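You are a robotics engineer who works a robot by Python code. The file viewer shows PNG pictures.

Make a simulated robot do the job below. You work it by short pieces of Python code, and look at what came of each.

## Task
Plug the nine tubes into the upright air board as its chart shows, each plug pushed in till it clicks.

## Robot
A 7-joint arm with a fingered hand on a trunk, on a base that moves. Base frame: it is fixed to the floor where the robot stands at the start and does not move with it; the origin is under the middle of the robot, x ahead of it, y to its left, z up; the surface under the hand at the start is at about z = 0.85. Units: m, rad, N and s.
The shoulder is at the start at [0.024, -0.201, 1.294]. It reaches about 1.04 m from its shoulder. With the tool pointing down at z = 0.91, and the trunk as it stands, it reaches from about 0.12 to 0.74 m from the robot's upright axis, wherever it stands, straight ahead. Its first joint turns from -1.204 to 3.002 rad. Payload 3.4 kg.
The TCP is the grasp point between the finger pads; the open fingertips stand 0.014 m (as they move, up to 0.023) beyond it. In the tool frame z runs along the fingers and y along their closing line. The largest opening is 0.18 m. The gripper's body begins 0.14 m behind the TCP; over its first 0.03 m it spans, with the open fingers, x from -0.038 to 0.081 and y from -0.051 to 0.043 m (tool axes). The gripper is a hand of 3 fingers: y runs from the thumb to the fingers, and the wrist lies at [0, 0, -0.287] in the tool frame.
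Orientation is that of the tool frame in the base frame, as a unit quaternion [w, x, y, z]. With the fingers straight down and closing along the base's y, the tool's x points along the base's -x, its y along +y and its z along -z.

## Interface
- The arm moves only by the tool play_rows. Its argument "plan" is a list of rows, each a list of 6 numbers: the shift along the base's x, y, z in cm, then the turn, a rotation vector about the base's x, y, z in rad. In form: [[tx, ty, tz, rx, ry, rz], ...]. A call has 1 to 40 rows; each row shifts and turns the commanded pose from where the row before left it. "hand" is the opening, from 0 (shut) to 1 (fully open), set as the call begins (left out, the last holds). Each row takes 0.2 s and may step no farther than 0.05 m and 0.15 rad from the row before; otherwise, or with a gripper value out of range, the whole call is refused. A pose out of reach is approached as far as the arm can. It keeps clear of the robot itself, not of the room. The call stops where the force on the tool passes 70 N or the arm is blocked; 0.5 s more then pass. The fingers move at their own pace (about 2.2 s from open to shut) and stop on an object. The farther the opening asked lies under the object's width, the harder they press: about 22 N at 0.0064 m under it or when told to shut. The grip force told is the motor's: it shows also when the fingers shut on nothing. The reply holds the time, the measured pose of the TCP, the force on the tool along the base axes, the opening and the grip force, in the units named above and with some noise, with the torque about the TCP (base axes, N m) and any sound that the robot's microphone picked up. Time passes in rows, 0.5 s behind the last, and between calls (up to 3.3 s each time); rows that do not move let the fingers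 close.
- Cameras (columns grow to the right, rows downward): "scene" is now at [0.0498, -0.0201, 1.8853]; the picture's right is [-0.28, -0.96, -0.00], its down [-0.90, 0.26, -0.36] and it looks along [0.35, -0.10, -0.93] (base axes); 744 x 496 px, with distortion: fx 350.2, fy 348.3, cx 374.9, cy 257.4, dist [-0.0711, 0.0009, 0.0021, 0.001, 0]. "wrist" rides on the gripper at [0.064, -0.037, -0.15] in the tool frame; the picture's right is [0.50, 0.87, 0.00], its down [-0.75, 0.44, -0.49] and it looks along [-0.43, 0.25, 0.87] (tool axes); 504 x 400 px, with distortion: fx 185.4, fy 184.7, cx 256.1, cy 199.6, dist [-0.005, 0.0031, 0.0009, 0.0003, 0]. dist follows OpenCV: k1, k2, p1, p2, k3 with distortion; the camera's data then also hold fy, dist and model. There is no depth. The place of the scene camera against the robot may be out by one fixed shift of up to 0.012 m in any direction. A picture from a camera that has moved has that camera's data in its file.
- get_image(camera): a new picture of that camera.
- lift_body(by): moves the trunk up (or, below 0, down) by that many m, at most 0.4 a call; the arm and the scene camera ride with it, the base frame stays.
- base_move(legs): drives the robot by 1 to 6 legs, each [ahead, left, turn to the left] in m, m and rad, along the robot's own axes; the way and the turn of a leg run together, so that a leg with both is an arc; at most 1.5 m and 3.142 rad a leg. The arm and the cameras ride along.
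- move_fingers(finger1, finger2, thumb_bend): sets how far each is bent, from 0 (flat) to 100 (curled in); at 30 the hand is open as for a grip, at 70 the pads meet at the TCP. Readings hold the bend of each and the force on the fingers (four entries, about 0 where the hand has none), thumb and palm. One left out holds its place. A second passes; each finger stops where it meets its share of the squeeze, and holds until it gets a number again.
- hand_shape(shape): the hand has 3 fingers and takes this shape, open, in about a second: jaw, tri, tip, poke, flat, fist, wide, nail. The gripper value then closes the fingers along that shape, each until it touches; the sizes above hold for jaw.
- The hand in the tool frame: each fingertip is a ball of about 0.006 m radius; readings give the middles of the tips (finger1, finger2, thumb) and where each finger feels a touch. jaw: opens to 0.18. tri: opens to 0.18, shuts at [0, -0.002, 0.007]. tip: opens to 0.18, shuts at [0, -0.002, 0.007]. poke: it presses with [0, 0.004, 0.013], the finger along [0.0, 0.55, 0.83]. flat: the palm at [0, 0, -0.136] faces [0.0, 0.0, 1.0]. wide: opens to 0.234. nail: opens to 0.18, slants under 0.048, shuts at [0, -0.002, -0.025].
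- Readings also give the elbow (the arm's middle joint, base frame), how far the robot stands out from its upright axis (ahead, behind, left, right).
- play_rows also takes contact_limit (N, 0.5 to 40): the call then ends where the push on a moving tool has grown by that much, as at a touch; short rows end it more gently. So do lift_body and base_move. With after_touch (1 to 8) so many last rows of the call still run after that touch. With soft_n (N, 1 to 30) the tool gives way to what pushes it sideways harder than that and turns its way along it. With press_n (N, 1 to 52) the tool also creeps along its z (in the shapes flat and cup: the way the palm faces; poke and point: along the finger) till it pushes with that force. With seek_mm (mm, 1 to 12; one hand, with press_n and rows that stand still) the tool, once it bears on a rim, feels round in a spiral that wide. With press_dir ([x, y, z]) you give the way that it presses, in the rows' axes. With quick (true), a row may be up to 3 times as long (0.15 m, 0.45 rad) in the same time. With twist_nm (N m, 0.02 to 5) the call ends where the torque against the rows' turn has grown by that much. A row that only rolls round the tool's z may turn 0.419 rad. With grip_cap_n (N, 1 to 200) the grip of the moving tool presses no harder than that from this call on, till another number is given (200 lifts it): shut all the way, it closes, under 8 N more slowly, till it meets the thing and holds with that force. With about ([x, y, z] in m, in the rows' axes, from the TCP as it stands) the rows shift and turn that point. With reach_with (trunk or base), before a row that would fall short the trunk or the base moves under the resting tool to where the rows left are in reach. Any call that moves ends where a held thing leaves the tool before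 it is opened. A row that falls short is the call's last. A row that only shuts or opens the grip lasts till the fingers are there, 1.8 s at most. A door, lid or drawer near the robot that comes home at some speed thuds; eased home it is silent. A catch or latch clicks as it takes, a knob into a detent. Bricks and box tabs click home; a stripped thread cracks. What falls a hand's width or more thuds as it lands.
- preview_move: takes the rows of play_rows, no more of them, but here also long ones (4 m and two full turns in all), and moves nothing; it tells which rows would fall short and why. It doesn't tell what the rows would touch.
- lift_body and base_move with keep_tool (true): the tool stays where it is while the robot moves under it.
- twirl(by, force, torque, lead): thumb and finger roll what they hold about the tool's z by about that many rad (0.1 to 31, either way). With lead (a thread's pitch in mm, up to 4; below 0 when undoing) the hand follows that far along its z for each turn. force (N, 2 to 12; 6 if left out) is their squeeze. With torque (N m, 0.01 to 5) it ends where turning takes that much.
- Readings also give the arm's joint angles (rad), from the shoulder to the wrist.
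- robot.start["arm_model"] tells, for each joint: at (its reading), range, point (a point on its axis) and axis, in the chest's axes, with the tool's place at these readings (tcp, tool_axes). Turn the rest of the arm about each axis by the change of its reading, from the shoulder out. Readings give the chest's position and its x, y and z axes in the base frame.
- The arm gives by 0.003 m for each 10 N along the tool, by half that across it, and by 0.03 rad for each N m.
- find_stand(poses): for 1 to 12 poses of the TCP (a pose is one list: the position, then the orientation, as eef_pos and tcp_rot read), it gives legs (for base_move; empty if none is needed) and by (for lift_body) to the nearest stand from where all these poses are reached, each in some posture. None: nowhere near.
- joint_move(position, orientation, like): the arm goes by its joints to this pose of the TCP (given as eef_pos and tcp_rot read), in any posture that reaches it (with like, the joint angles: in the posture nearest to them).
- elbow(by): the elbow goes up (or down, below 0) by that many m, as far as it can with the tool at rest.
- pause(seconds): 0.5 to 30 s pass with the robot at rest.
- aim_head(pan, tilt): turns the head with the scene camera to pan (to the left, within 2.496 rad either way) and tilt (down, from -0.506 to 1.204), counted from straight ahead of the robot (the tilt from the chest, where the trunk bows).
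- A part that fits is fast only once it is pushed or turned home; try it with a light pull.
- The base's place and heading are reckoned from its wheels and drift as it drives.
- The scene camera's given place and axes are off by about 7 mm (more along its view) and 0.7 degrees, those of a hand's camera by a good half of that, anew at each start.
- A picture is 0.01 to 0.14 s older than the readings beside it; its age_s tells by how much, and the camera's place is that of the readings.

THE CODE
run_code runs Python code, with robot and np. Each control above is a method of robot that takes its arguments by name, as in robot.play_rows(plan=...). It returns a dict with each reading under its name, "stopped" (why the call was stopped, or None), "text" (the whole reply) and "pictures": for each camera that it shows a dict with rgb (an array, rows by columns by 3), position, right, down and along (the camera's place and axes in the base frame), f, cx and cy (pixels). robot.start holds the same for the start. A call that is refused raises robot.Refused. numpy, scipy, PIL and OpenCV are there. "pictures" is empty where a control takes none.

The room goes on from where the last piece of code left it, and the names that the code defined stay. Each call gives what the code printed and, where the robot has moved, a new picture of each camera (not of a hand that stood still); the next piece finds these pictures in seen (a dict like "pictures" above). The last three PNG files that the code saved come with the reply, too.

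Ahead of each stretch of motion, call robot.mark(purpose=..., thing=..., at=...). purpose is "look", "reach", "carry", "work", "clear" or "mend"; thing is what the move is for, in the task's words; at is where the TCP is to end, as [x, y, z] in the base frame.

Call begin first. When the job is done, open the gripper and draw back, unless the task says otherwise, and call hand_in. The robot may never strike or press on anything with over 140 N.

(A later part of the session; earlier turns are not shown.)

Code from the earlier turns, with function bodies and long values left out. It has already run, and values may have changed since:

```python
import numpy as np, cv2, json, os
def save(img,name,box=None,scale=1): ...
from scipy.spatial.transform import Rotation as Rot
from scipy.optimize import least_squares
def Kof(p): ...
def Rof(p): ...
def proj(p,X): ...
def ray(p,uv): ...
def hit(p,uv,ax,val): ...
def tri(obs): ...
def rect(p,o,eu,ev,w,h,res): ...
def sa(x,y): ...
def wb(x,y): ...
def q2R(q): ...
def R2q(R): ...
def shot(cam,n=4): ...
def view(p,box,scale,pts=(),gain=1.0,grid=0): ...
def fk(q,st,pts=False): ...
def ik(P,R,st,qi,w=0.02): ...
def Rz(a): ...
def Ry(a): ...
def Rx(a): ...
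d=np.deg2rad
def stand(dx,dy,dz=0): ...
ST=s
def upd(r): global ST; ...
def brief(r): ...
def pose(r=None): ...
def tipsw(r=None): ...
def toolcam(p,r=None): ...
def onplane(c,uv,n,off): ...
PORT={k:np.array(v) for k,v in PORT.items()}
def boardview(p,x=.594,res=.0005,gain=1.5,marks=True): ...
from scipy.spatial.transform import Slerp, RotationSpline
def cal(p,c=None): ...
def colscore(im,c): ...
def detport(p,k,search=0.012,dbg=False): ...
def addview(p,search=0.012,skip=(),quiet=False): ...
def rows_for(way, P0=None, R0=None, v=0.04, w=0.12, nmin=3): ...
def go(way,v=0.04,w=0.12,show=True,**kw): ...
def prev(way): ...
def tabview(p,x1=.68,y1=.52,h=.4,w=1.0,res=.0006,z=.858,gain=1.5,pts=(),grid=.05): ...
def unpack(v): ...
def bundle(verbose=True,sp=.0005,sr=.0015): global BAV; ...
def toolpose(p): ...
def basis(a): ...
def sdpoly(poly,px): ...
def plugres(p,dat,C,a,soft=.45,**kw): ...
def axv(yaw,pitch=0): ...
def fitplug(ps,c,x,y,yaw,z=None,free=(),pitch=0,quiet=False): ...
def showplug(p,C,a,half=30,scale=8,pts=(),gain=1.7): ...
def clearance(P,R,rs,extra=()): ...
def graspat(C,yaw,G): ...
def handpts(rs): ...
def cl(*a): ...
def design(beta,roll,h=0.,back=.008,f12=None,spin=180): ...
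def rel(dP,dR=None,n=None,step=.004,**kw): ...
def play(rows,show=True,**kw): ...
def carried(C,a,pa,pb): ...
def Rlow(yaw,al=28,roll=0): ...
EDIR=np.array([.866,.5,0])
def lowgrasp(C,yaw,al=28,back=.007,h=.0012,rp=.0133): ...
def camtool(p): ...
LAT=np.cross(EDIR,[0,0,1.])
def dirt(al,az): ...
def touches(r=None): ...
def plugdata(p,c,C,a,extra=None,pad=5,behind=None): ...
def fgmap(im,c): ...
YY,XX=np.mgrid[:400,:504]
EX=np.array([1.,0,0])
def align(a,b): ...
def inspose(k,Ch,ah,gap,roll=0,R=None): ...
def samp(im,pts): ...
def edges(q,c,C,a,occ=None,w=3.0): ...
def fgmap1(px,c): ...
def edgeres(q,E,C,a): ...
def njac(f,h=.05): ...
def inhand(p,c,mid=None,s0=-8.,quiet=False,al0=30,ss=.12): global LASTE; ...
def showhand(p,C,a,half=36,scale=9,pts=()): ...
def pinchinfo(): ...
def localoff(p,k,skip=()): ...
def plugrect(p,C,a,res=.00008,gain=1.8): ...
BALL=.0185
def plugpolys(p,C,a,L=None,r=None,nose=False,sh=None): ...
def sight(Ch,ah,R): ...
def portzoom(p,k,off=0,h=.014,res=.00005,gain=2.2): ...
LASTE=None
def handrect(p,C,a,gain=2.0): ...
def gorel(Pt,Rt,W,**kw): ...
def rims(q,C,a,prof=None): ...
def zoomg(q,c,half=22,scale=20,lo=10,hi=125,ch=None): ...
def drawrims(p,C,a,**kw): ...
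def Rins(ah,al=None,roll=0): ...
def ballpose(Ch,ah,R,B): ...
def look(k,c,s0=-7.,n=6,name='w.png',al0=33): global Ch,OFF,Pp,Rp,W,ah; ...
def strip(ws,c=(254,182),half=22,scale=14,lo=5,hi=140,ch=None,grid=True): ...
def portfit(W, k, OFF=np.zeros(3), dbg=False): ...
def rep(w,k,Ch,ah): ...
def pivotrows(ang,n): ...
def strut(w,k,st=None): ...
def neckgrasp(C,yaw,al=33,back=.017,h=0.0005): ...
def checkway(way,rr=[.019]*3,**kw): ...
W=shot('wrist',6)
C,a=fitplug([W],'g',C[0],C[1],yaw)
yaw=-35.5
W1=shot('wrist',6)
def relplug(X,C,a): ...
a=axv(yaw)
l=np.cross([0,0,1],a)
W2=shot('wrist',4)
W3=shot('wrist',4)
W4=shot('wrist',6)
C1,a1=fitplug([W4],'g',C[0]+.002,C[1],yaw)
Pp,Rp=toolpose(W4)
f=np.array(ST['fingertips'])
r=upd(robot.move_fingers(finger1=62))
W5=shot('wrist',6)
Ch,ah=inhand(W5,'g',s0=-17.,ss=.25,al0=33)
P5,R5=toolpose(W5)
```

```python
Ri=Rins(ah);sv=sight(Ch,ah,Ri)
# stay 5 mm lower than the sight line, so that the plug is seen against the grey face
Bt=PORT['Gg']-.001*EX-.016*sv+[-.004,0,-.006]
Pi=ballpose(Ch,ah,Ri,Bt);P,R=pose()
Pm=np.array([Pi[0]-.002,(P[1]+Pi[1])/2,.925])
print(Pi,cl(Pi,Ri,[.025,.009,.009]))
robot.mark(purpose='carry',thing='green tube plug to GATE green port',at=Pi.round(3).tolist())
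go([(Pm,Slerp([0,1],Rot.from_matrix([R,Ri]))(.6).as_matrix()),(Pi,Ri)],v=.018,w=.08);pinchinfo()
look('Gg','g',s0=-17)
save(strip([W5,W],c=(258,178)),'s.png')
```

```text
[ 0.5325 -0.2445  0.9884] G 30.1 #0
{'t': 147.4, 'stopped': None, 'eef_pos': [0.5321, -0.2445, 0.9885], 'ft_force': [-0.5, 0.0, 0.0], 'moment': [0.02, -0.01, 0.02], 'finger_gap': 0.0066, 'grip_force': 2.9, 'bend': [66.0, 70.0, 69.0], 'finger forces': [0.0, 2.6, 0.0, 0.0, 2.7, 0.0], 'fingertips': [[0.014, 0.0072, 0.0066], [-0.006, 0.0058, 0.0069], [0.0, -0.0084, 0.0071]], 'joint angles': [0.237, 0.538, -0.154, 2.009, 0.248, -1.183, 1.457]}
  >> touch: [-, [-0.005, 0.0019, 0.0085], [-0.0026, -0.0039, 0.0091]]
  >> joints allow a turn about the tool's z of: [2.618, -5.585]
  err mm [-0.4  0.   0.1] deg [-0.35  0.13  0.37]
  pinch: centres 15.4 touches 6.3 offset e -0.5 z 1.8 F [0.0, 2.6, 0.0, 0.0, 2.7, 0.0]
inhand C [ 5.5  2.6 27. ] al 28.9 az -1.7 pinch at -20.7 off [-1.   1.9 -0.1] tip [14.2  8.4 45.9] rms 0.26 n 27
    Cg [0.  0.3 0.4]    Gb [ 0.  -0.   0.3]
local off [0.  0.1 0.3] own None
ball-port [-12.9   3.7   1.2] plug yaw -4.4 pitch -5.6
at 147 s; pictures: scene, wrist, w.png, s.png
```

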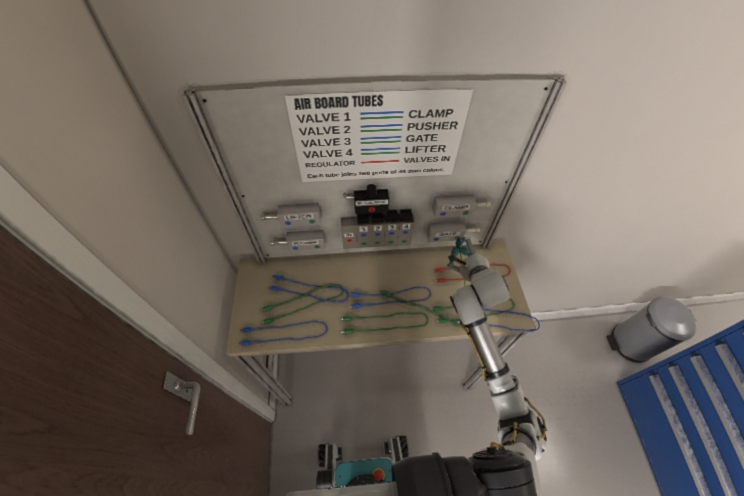

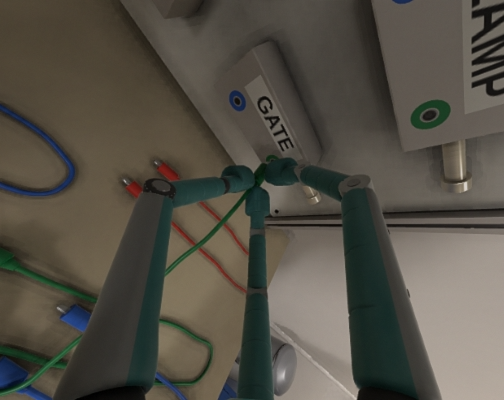

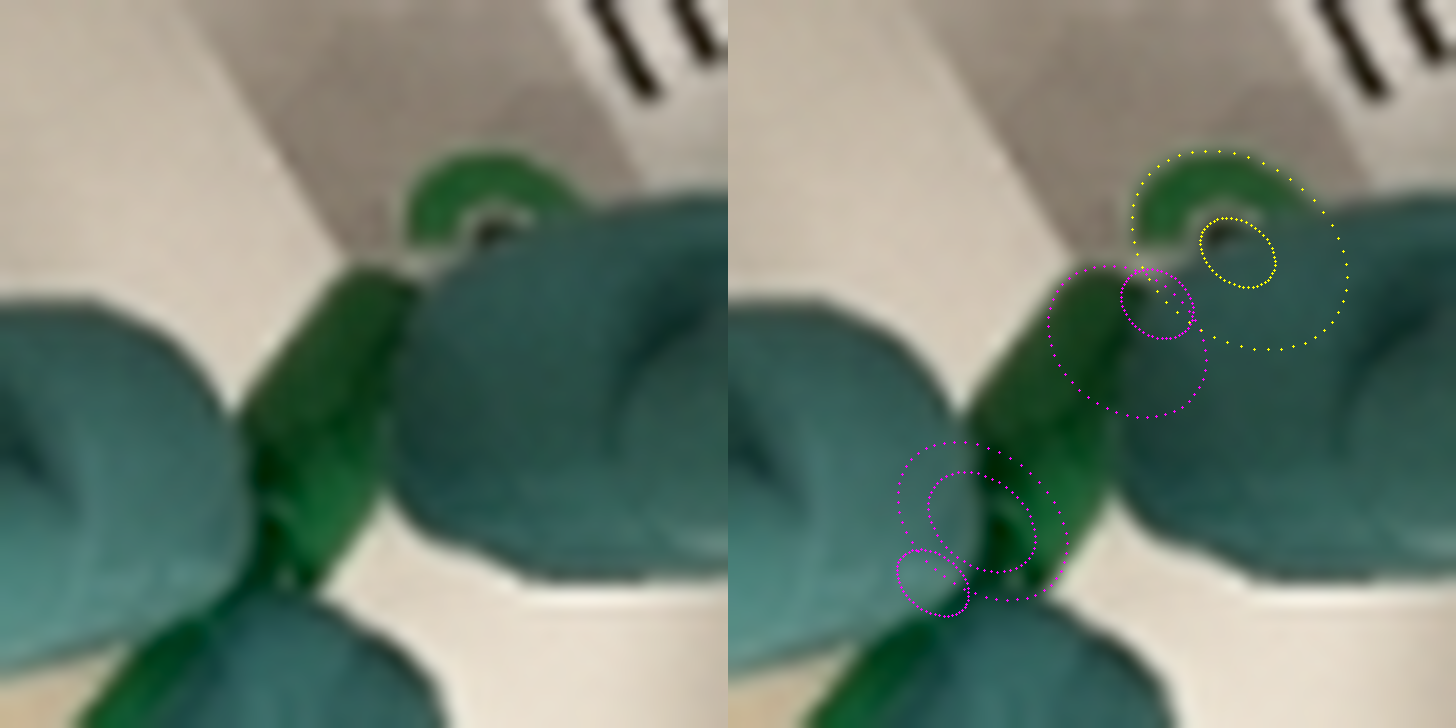

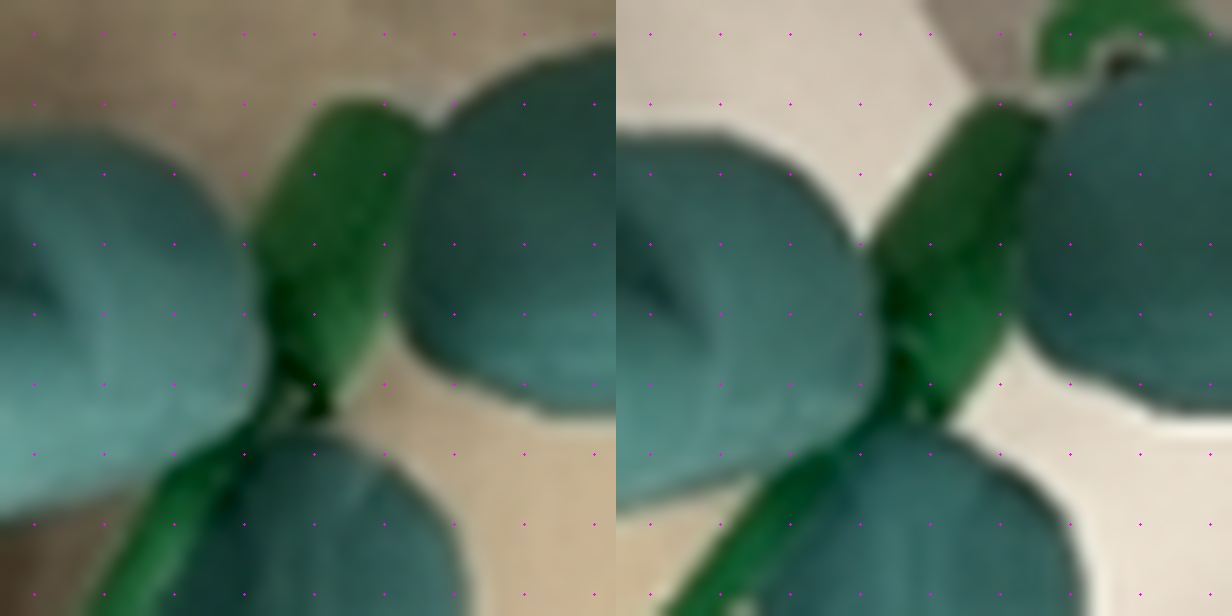

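```python
r=upd(robot.move_fingers(finger1=58));brief(r);pinchinfo()
W6=W
look('Gg','g',s0=-18)
```

```text
{'t': 148.2, 'stopped': None, 'eef_pos': [0.5321, -0.2446, 0.9886], 'ft_force': [0.0, 0.4, 0.4], 'moment': [-0.02, 0.02, 0.0], 'finger_gap': 0.0133, 'grip_force': 3.0, 'bend': [62.0, 70.0, 69.0], 'finger forces': [0.0, 2.4, 0.0, 0.0, 2.8, 0.0], 'fingertips': [[0.0199, 0.0122, 0.0072], [-0.006, 0.0058, 0.0069], [0.0, -0.0084, 0.0071]], 'joint angles': [0.237, 0.538, -0.154, 2.009, 0.248, -1.183, 1.457]}
  >> mean force: [-0.11, 0.22, -0.5]
  >> touch: [-, [-0.0056, 0.002, 0.0087], [-0.0028, -0.0039, 0.0088]]
  pinch: centres 15.4 touches 6.5 offset e -0.9 z 1.8 F [0.0, 2.4, 0.0, 0.0, 2.8, 0.0]
inhand C [ 4.9  2.7 28.5] al 28.2 az -0.9 pinch at -21.9 off [-0.3  1.8 -0.4] tip [13.5  8.1 47.4] rms 0.24 n 39
    Cg [0.  0.3 0.4]    Gb [ 0.  -0.   0.3]
local off [0.  0.1 0.3] own None
ball-port [-12.    3.5  -0.1] plug yaw -3.6 pitch -6.2
at 148 s; pictures: scene, wrist, w.png
```

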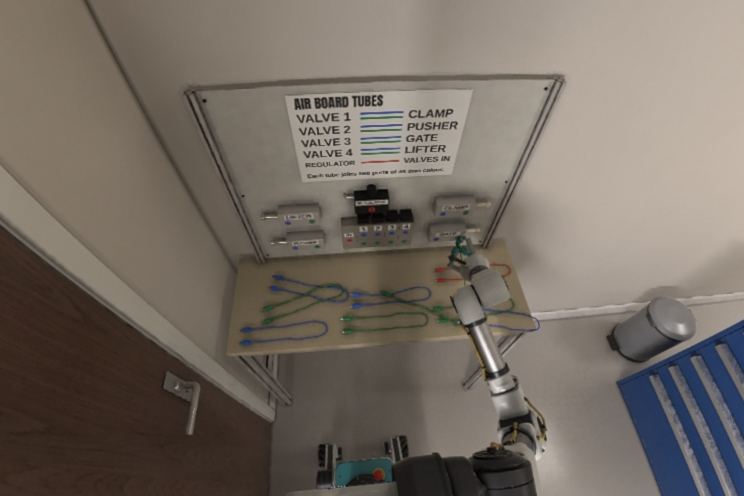

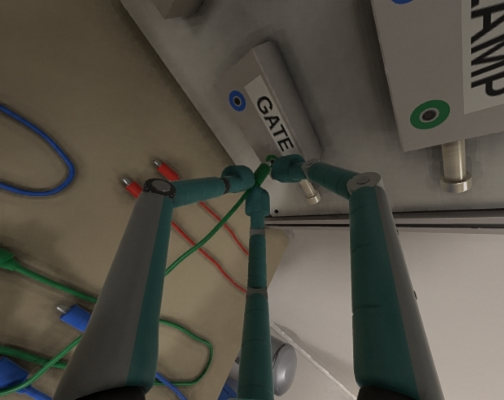

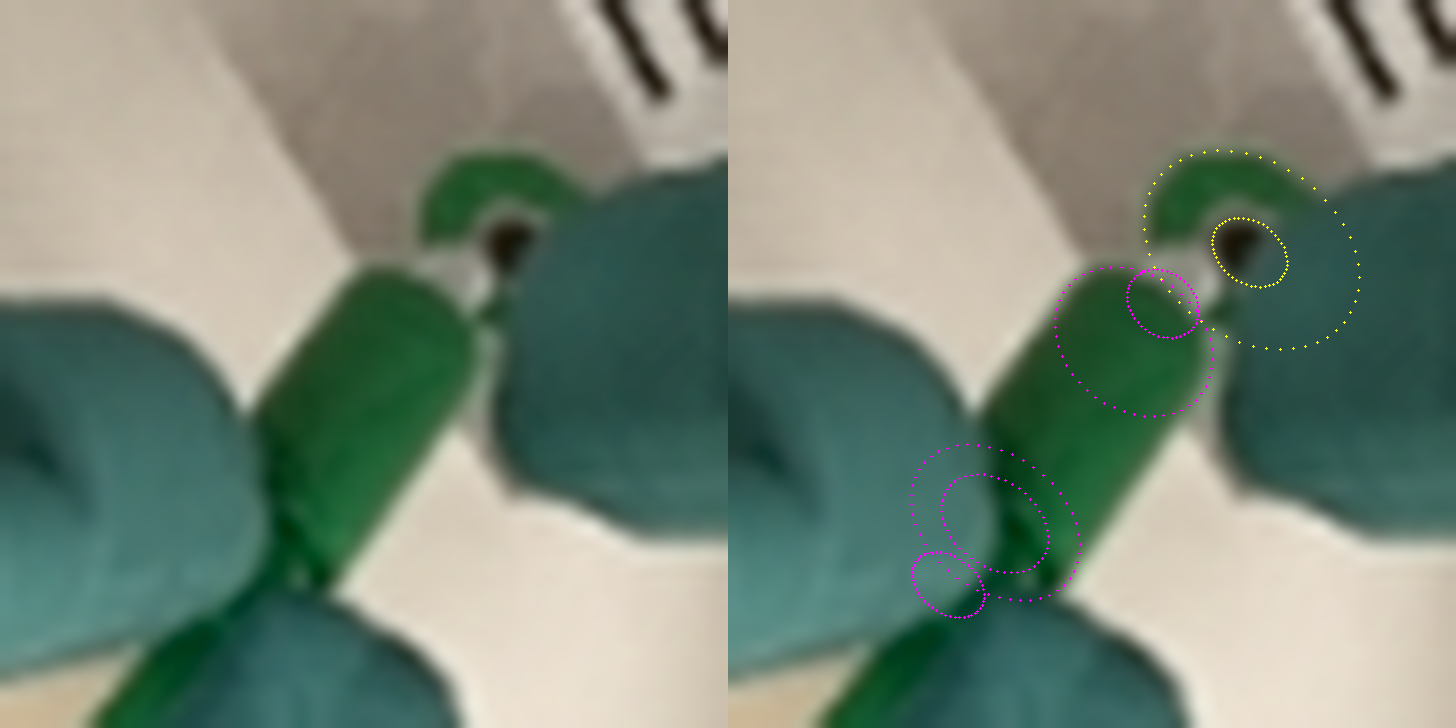

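```python
def inhand2(p,c,C,a,s0=-18.5,h0=1.8,ss=1.2,st=None,quiet=False,cut=None):
    global LASTE
    st=st or ST;q=camtool(p);f_=np.array(st['fingertips']);mid=(f_[1]+f_[2])/2
    tp=proj(q,f_)
    dist=[np.hypot(XX-t[0],YY-t[1]) for t in tp];behind=(dist[1]+3<dist[2])&(dist[1]+3<dist[0])&(YY>tp[1][1]-9)
    occ=~(fgmap(q['rgb'],c)[1]|behind)
    u=np.r_[C*1e3,np.rad2deg(np.arctan2(a@EDIR,a[2])),np.rad2deg(np.arcsin(a@LAT)),.3]
    def un(u): return u[:3]/1e3,dirt(u[3],u[4])
    def loc(C,a):
        m=(mid-C)*1e3;up=EDIR-(EDIR@a)*a;up/=np.linalg.norm(up);return np.array([m@a,m@np.cross(up,a),m@up])
    for it in range(3):
        E=edges(q,c,*un(u),occ)
        if cut is not None: E=E[cut(E)]
        def f(u):
            C,a=un(u);m=loc(C,a)
            return np.r_[edgeres(q,E,C,a)+u[5],(m[0]-s0)*ss,m[1]*.5,(m[2]-h0)*.7,(u[3]-33)*.02,u[4]*.02,(u[5]-.3)*1.]
        o=least_squares(f,u,loss='soft_l1',f_scale=.5,jac=njac(f));u=o.x
    C,a=un(u);LASTE=E
    if not quiet: print('inhand C',u[:3].round(1),'al %.1f az %.1f bias %.2f'%tuple(u[3:]),'pair at',loc(C,a).round(1),'ball',((C+BALL*a)*1e3).round(1),'rms %.2f n %d'%(np.sqrt(np.mean(o.fun[:len(E)]**2)),len(E)))
    return C,a
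def show2(W,k,Ch,ah,OFF,name='w.png',half=26,scale=14):
    Pp,Rp=toolpose(W);B=Pp+Rp@(Ch+BALL*ah);aw=Rp@ah
    print('ball-port',((B-PORT[k]-OFF)*1e3).round(1),'plug yaw %.1f pitch %.1f'%(np.rad2deg(np.arctan2(aw[1],aw[0])),np.rad2deg(np.arcsin(aw[2]))))
    q=cal(W);im,f=zoomg(q,proj(q,Pp+Rp@(Ch+.008*ah)),half,scale,5,140);im2=im.copy()
    for rg in rims(q,Pp+Rp@Ch,aw,[(12.,6.2),(-12.,6.2),(-12,4.1),(-20,2.7)]):
        for pt in f(rg): cv2.circle(im2,(int(round(pt[0])),int(round(pt[1]))),1,(255,0,255),-1)
    b=f(proj(q,B));cv2.circle(im2,(int(b[0]),int(b[1])),int(scale*2.6*q['f']/np.linalg.norm(B-q['position'])/1e3),(0,255,255),1)
    for rg in rims(q,PORT[k]+OFF,EX,[(0,3.3),(0,9.4)]):
        for pt in f(rg): cv2.circle(im2,(int(round(pt[0])),int(round(pt[1]))),1,(255,255,0),-1)
    if LASTE is not None:
        for pt in f(LASTE[:,1:]): cv2.circle(im2,(int(round(pt[0])),int(round(pt[1]))),2,(255,255,255),-1)
    save(np.hstack([im,im2]),name);return B-PORT[k]-OFF
Ch,ah=inhand2(W,'g',Ch,ah)
show2(W,'Gg',Ch,ah,OFF)
```

```text
inhand C [ 6.2  1.7 23.2] al 34.6 az 3.7 bias 0.56 pair at [-18.8  -0.7   1.4] ball [15.9  5.9 38.4] rms 0.33 n 41
ball-port [-15.8   6.7   5.4] plug yaw 1.1 pitch 0.1
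at 148 s; pictures: w.png
```

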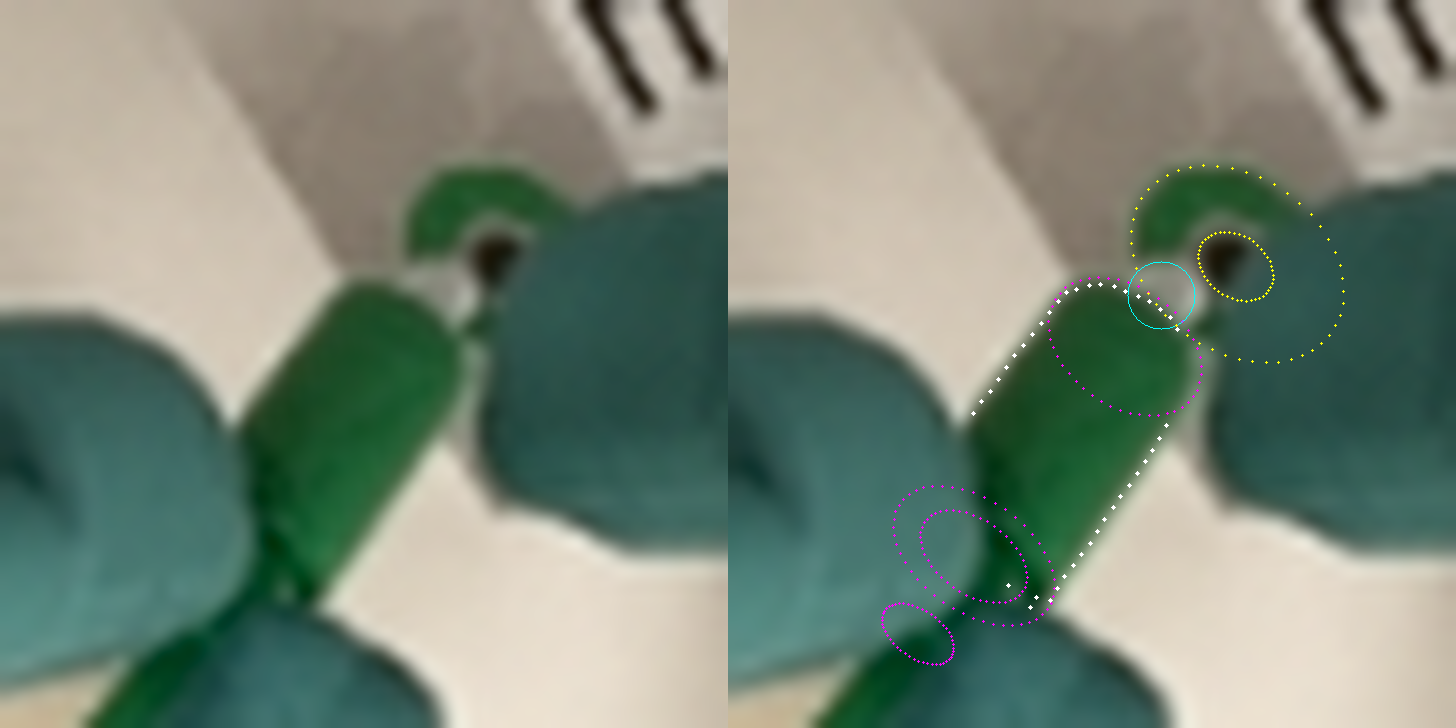

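```python
ChA,ahA=Ch.copy(),ah.copy();W7=W
Pp,Rp=toolpose(W);sv=sight(Ch,ah,Rp);B=Pp+Rp@(Ch+BALL*ah)
dP=PORT['Gg']+OFF-.0015*EX-.0035*sv-B;print(dP*1e3,sv)
robot.mark(purpose='work',thing='green plug into GATE green port',at=(pose()[0]+dP+.011*EX).round(3).tolist())
play(rel(dP,n=4));pinchinfo()
W=shot('wrist',6);OFF=localoff(W,'Gg');o2=portfit(W,'Gg',OFF,True);print(OFF*1e3,o2)
LASTE=None;show2(W,'Gg',ChA,ahA,OFF)
```

```text
[11.8332 -5.5167 -3.2718] [ 0.7122 -0.3288 -0.6202]
{'t': 149.4, 'stopped': None, 'eef_pos': [0.5438, -0.2502, 0.9846], 'ft_force': [-0.2, -0.7, -0.4], 'moment': [0.04, 0.0, 0.0], 'finger_gap': 0.0143, 'grip_force': 2.5, 'bend': [62.0, 70.0, 69.0], 'finger forces': [0.0, 2.4, 0.1, 0.1, 2.8, 0.1], 'fingertips': [[0.0214, 0.0123, 0.0069], [-0.006, 0.0058, 0.0069], [0.0, -0.0084, 0.0071]], 'joint angles': [0.26, 0.538, -0.157, 1.967, 0.258, -1.164, 1.445]}
  >> touch: [-, [-0.0054, 0.0012, 0.0091], [-0.0032, -0.0042, 0.009]]
  >> joints allow a turn about the tool's z of: [2.618, -5.585]
  pinch: centres 15.4 touches 5.8 offset e -1.2 z 2.0 F [0.0, 2.4, 0.1, 0.1, 2.8, 0.1]
    Cg [0.  0.2 0.6]    Gb [ 0.  -0.2  0.7]
portfit n 32 r 9.31 rms 0.22
[ 0.     -0.0491  0.6631] [0.     0.0001 0.0007]
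ball-port [-4.4  1.4  2.2] plug yaw 1.1 pitch 0.2
at 149 s; pictures: scene, wrist, w.png
```

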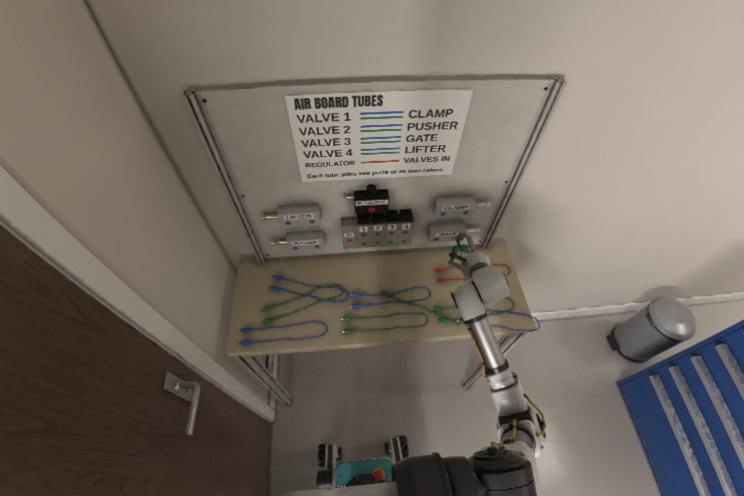

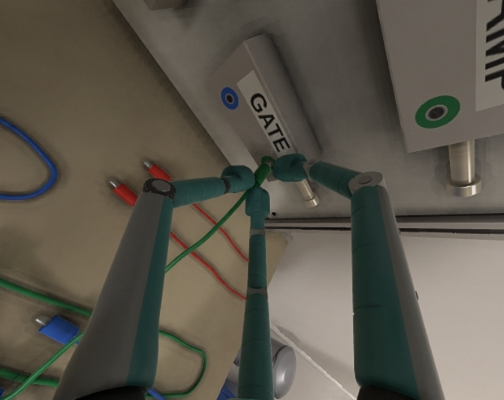

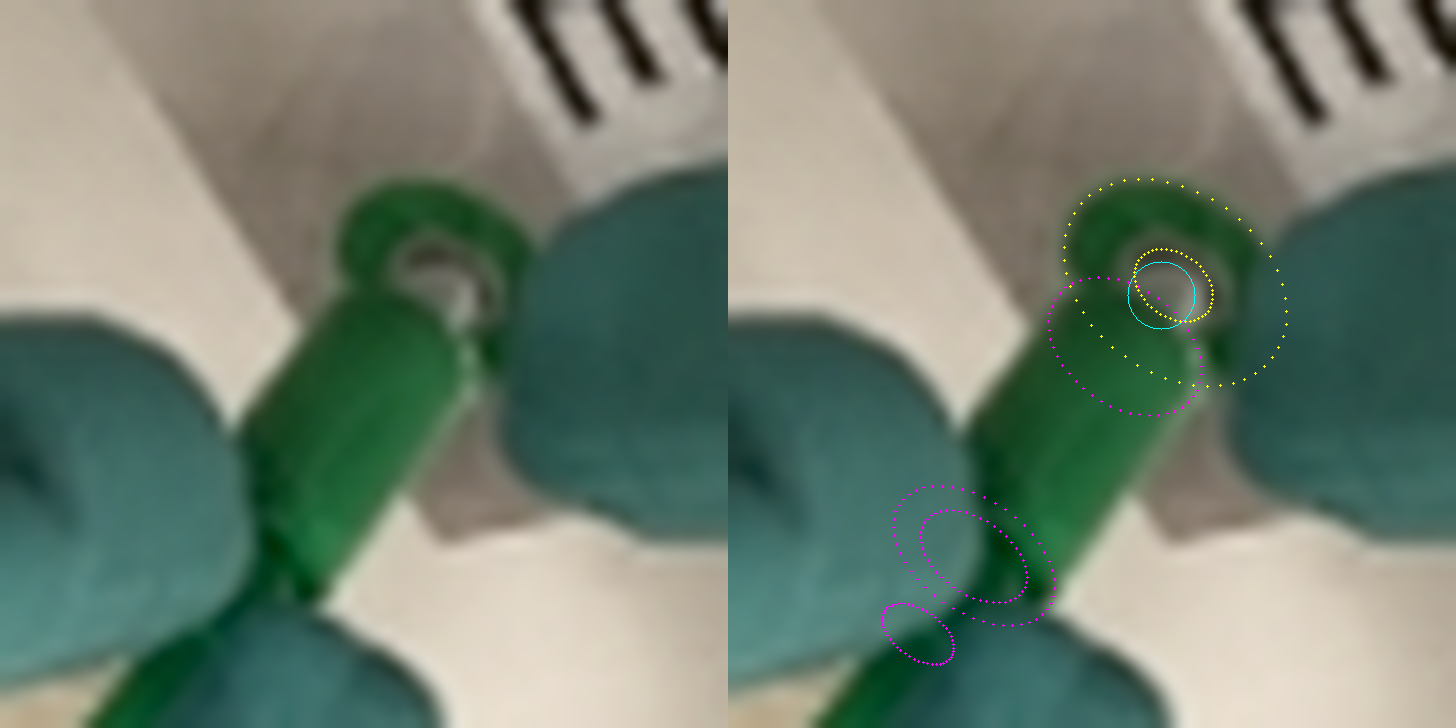

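```python
W8=W
r=play(rel([.003,-.0014,-.0022],n=2)+rel([.003,0,0],n=3),contact_limit=2);pinchinfo()
r=play([[0]*6]*3,show=False);print(r['mean force'])
W=shot('wrist',6);OFF=localoff(W,'Gg');o2=portfit(W,'Gg',OFF,True);print(OFF*1e3,o2)
show2(W,'Gg',ChA,ahA,OFF);strut(W,'Gg')
```

```text
{'t': 151.0, 'stopped': "stopped in row 5: the force on the tool changed by as much as was asked; the commanded pose now lies on the row's line, as far along as the tool got", 'eef_pos': [0.546, -0.252, 0.9825], 'ft_force': [-0.3, 0.4, -0.6], 'moment': [-0.02, 0.04, 0.02], 'finger_gap': 0.0143, 'grip_force': 3.0, 'bend': [62.0, 70.0, 69.0], 'finger forces': [0.0, 2.3, 0.1, 0.0, 2.2, 0.0], 'fingertips': [[0.0214, 0.0123, 0.0069], [-0.0053, 0.0049, 0.0079], [0.0, -0.0084, 0.0071]], 'joint angles': [0.269, 0.534, -0.161, 1.948, 0.258, -1.154, 1.44]}
  >> touch: [-, [-0.0038, 0.0013, 0.0086], [-0.002, -0.0038, 0.0088]]
  >> joints allow a turn about the tool's z of: [2.618, -5.934]
  >> stopped in row 5: the force on the tool changed by as much as was asked; the commanded pose now lies on the row's line, as far along as the tool got
  pinch: centres 14.3 touches 5.4 offset e 0.0 z 1.2 F [0.0, 2.3, 0.1, 0.0, 2.2, 0.0]
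[-0.81, -0.26, 0.18]
    Cg [0.  0.1 0.5]    Gb [ 0.  -0.3  0.2]
portfit n 33 r 9.30 rms 0.26
[ 0.     -0.1253  0.2625] [0.     0.0001 0.    ]
ball-port [-0.6  0.3  0. ] plug yaw 1.1 pitch 0.1
    Cg [0.  0.1 0.5]    Gb [ 0.  -0.3  0.2]
portfit n 33 r 9.30 rms 0.26
off [ 0.  -0.1  0.3] [0.  0.1 0. ] port - pinch [37.3  0.7 -1.2] hand alpha 34.4 pinch axis [-0.08  0.99 -0.09]
at 152 s; pictures: scene, wrist, w.png
```

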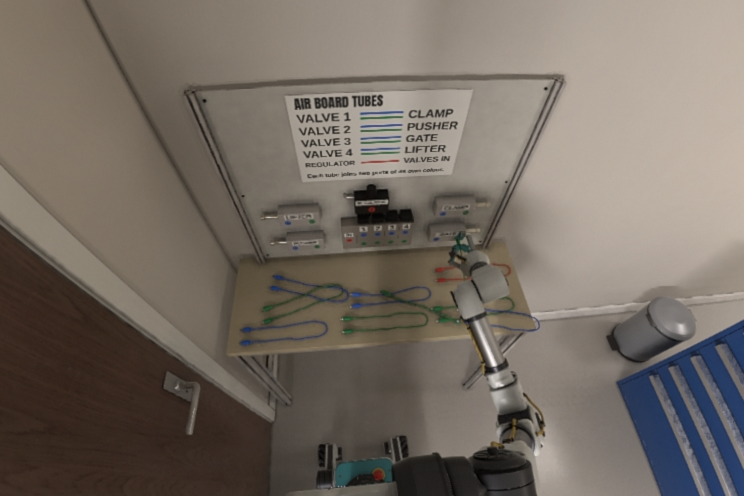

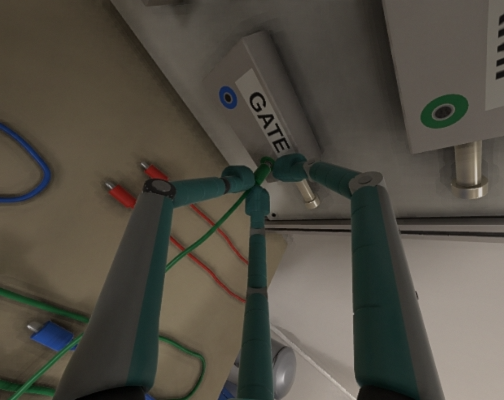

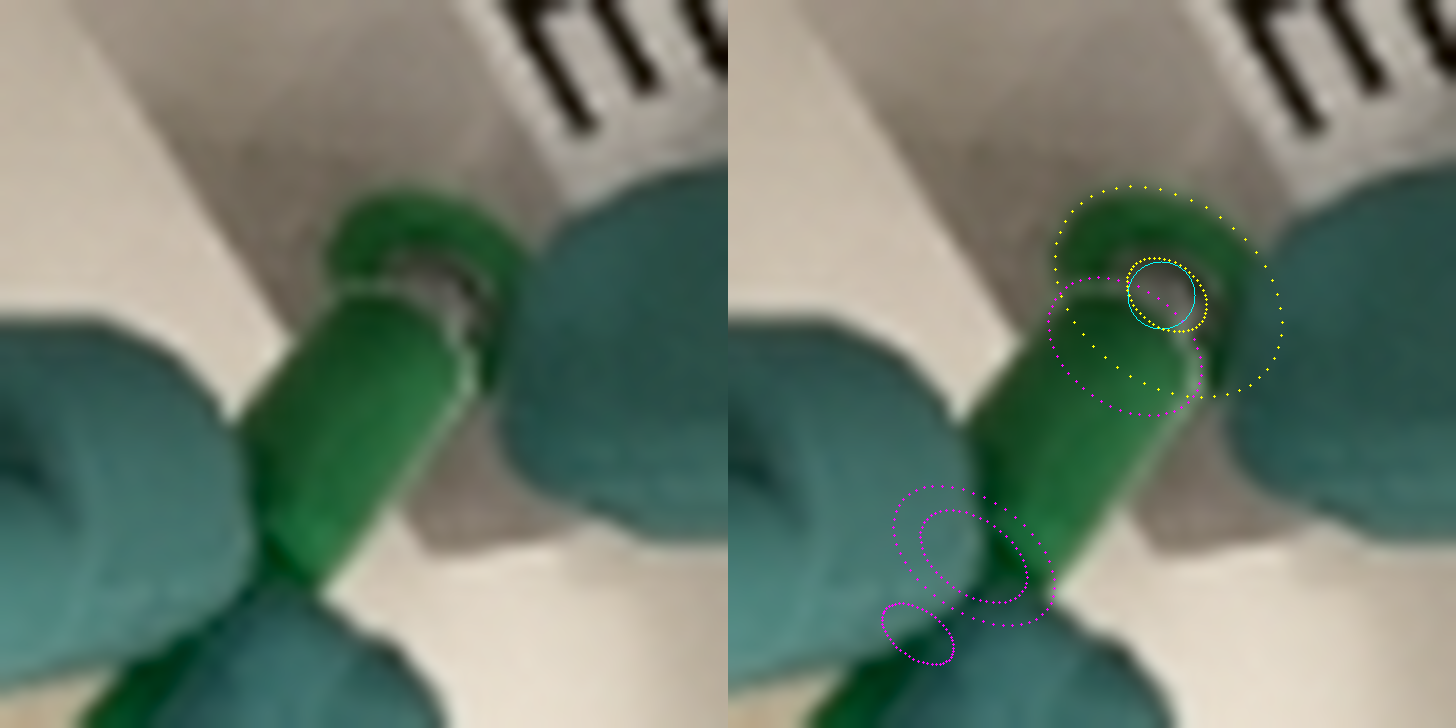

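```python
W9=W
P,R=pose();f=np.array(ST['fingertips']);m=R@((f[1]+f[2])/2)
rows=rel([.001,0,0],[0,-d(22),0],n=7)
r=play(rows+[[0]*6]*3,about=m.tolist());pinchinfo()
W=shot('wrist',6);strut(W,'Gg')
save(strip([W9,W],c=(258,178),scale=18),'w.png')
```

```text
{'t': 153.8, 'stopped': None, 'eef_pos': [0.5438, -0.2518, 0.9811], 'ft_force': [-0.9, 0.3, 0.2], 'moment': [0.0, 0.04, 0.01], 'finger_gap': 0.0143, 'grip_force': 2.1, 'bend': [62.0, 70.0, 69.0], 'finger forces': [0.0, 2.0, 0.1, 0.0, 2.2, 0.0], 'fingertips': [[0.0214, 0.0123, 0.0069], [-0.0053, 0.0049, 0.0079], [0.0, -0.0084, 0.0071]], 'joint angles': [0.054, 0.354, -0.037, 1.888, 0.023, -0.572, 1.405]}
  >> mean force: [-1.55, -0.16, 0.22]
  >> touch: [-, [-0.0045, -0.0004, 0.0074], [-0.0026, -0.0046, 0.0073]]
  >> joints allow a turn about the tool's z of: [2.793, -6.283]
  pinch: centres 14.3 touches 4.6 offset e -1.2 z -0.1 F [0.0, 2.0, 0.1, 0.0, 2.2, 0.0]
    Cg [ 0.  -0.2 -0.7]    Gb [ 0.  -0.4 -1.1]
portfit n 44 r 9.42 rms 0.36
off [ 0.  -0.3 -1. ] [ 0.  -0.6 -1.3] port - pinch [37.3  0.9 -2.2] hand alpha 12.5 pinch axis [-0.04  0.99 -0.11]
at 154 s; pictures: scene, wrist, w.png
```

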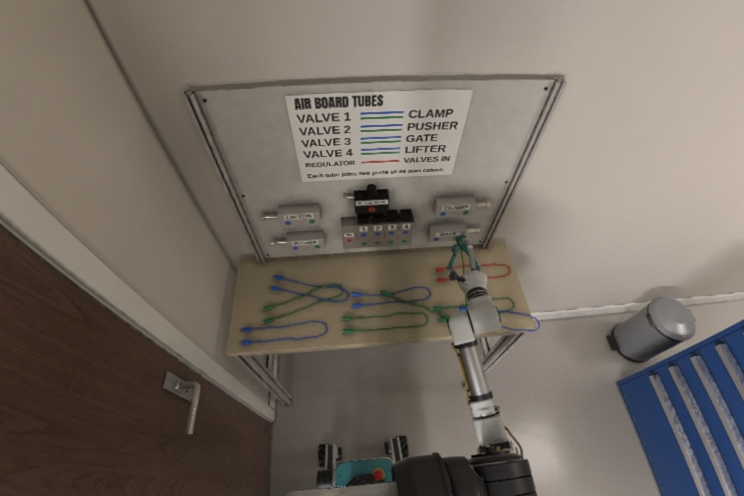

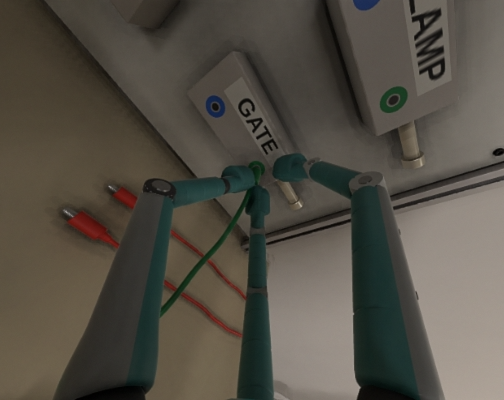

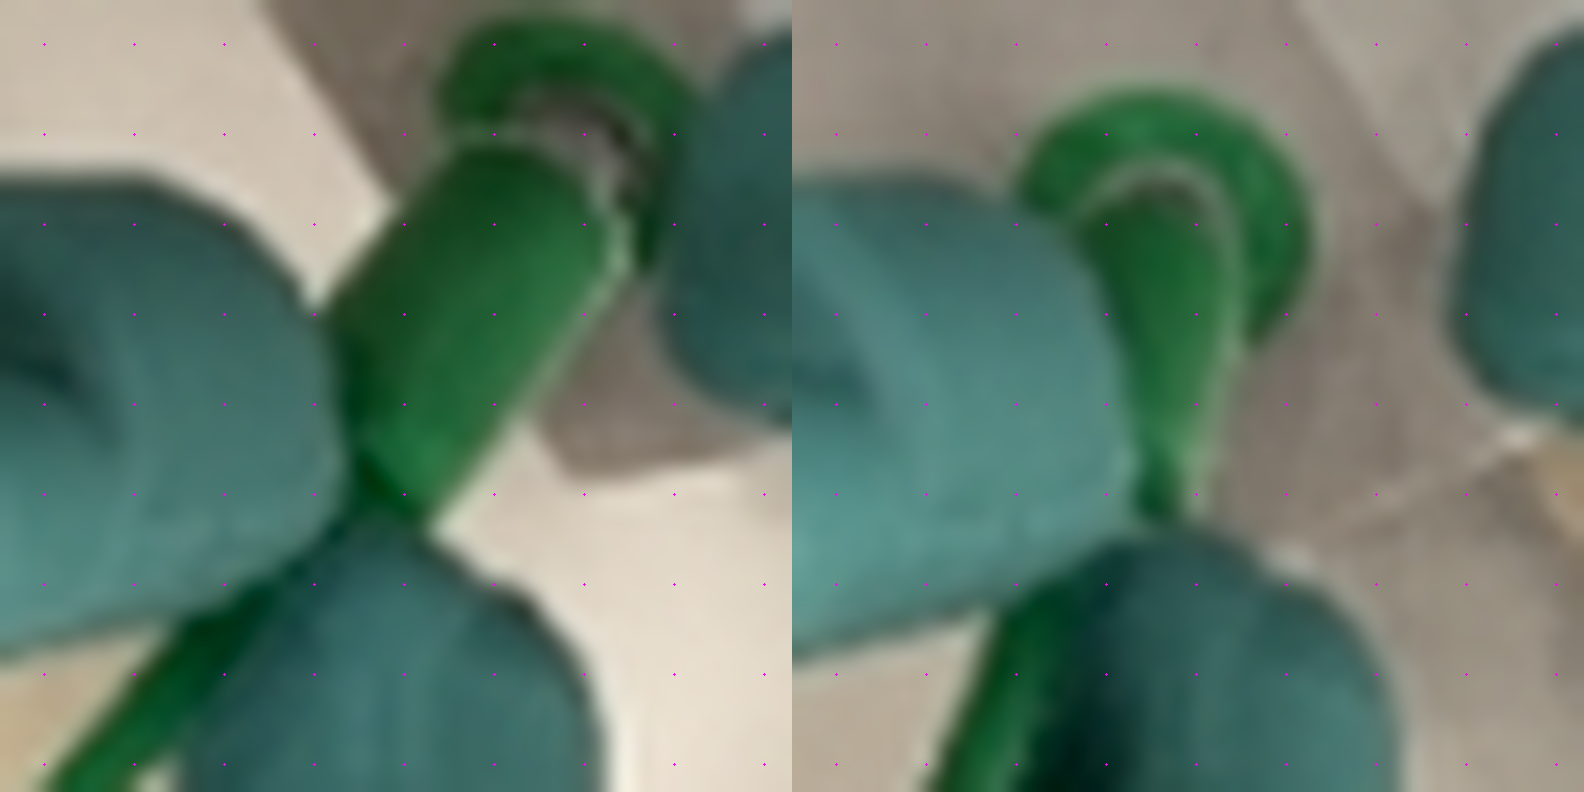

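```python
W10=W
r=play(rel([.003,.0003,0],n=3)+[[0]*6]*3);pinchinfo()
W=shot('wrist',6);strut(W,'Gg')
save(strip([W10,W],c=(258,178),scale=18),'w.png')
```

```text
{'t': 155.3, 'stopped': None, 'eef_pos': [0.5457, -0.2522, 0.9821], 'ft_force': [-5.8, -1.3, -0.8], 'moment': [0.02, 0.05, 0.0], 'finger_gap': 0.0213, 'grip_force': 3.6, 'bend': [59.0, 70.0, 69.0], 'finger forces': [0.0, 5.5, 0.0, 0.0, 2.3, 0.1], 'fingertips': [[0.0268, 0.0162, 0.0078], [-0.0046, 0.0051, 0.0061], [0.0, -0.0084, 0.0071]], 'joint angles': [0.059, 0.353, -0.037, 1.881, 0.021, -0.574, 1.403]}
  >> mean force: [-5.07, -0.3, -0.15]
  >> touch: [-, [-0.0049, 0.002, 0.011], [-0.0022, -0.0044, 0.0076]]
  >> joints allow a turn about the tool's z of: [2.793, -6.283]
  pinch: centres 14.3 touches 7.7 offset e -0.9 z 2.7 F [0.0, 5.5, 0.0, 0.0, 2.3, 0.1]
    Cg [0.  0.7 0.7]    Gb [ 0.  -0.2  0.5]
portfit n 45 r 9.42 rms 0.30
off [0.  0.1 0.6] [ 0.  -0.1  0.4] port - pinch [36.2  0.7 -2.7] hand alpha 12.5 pinch axis [ 0.07  0.98 -0.19]
at 155 s; pictures: scene, wrist, w.png
```

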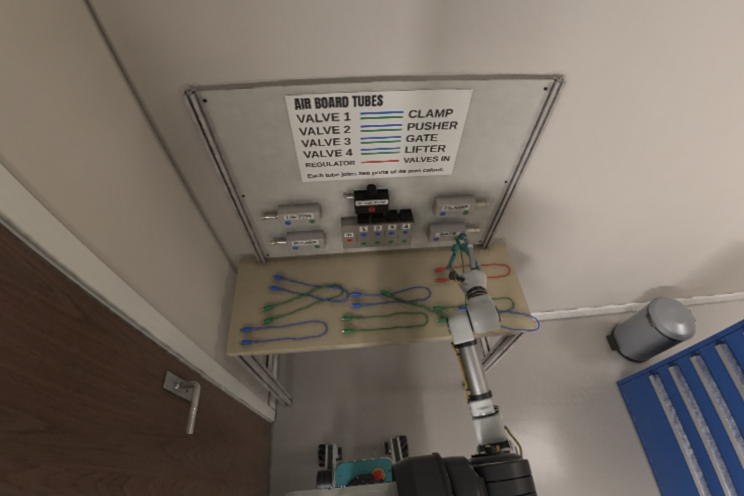

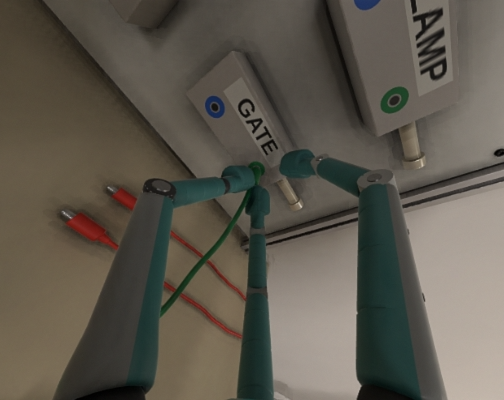

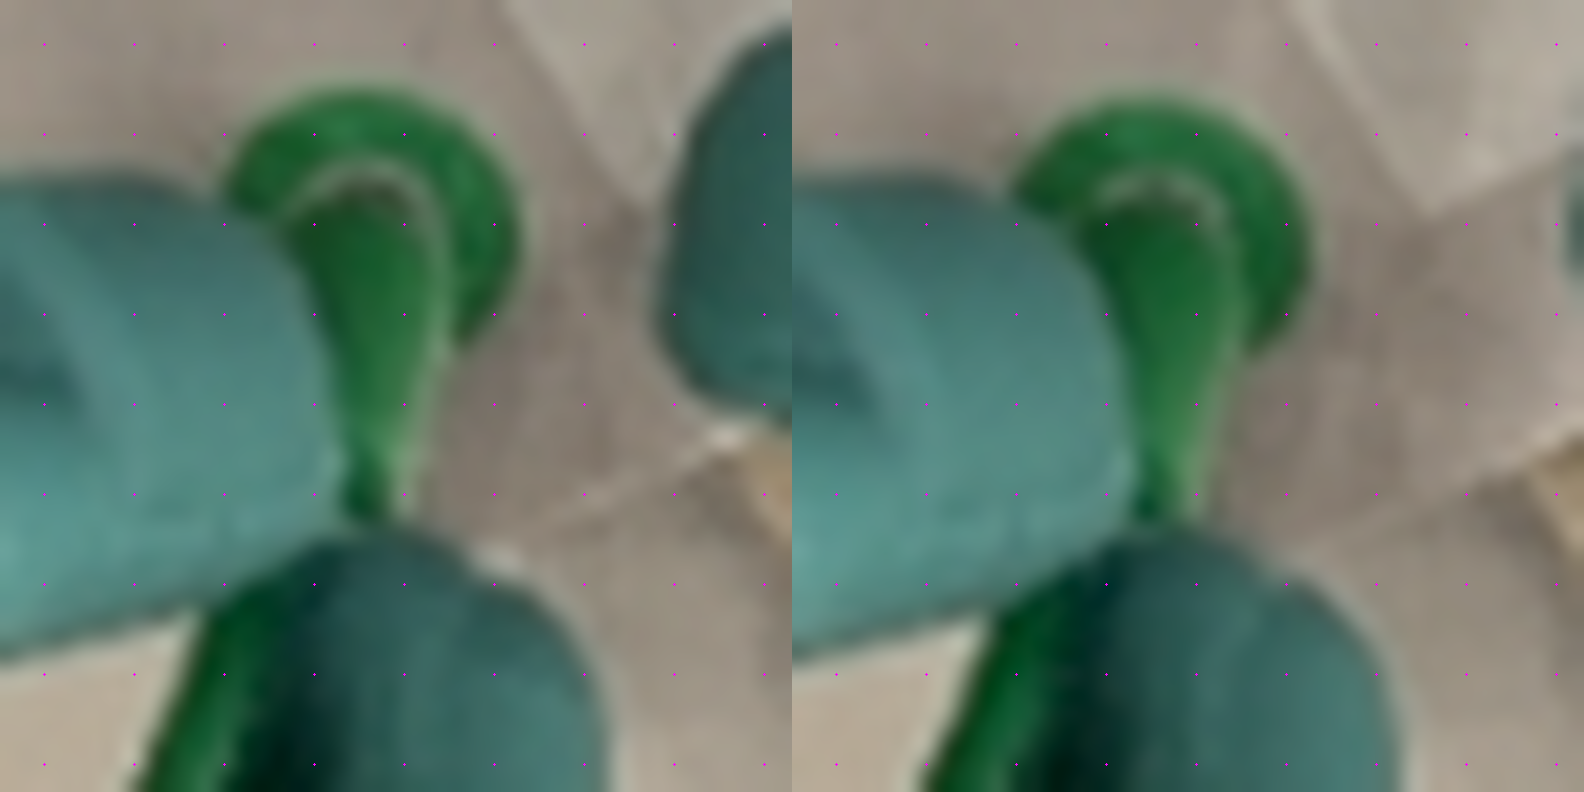

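```python
W11=W
r=play(rel([.003,0,0],n=4)+[[0]*6]*3);pinchinfo()
W=shot('wrist',6);strut(W,'Gg')
save(strip([W11,W],c=(258,178),scale=18),'w.png')
```

```text
{'t': 156.8, 'stopped': None, 'eef_pos': [0.5478, -0.2524, 0.9809], 'ft_force': [-8.6, -1.5, 0.0], 'moment': [0.0, 0.07, -0.07], 'finger_gap': 0.0226, 'grip_force': 4.9, 'bend': [58.0, 70.0, 69.0], 'finger forces': [0.1, 8.3, 0.0, 0.0, 2.7, 0.1], 'fingertips': [[0.0289, 0.0166, 0.0063], [-0.0046, 0.0051, 0.0061], [0.0, -0.0084, 0.0071]], 'joint angles': [0.066, 0.351, -0.038, 1.874, 0.021, -0.574, 1.401]}
  >> mean force: [-8.43, -1.05, -0.13]
  >> touch: [-, [-0.0046, 0.0023, 0.0115], [-0.0028, -0.0056, 0.0089]]
  >> joints allow a turn about the tool's z of: [2.793, -6.283]
  pinch: centres 14.3 touches 8.5 offset e -1.2 z 3.6 F [0.1, 8.3, 0.0, 0.0, 2.7, 0.1]
    Cg [ 0.  -0.9  0.2]    Gb [ 0.  -0.8 -0.7]
portfit n 44 r 9.47 rms 0.30
off [ 0.  -0.8 -0.5] [ 0.  -1.3 -0.8] port - pinch [35.5  0.8 -2.7] hand alpha 12.5 pinch axis [ 0.07  0.98 -0.19]
at 157 s; pictures: scene, wrist, w.png
```

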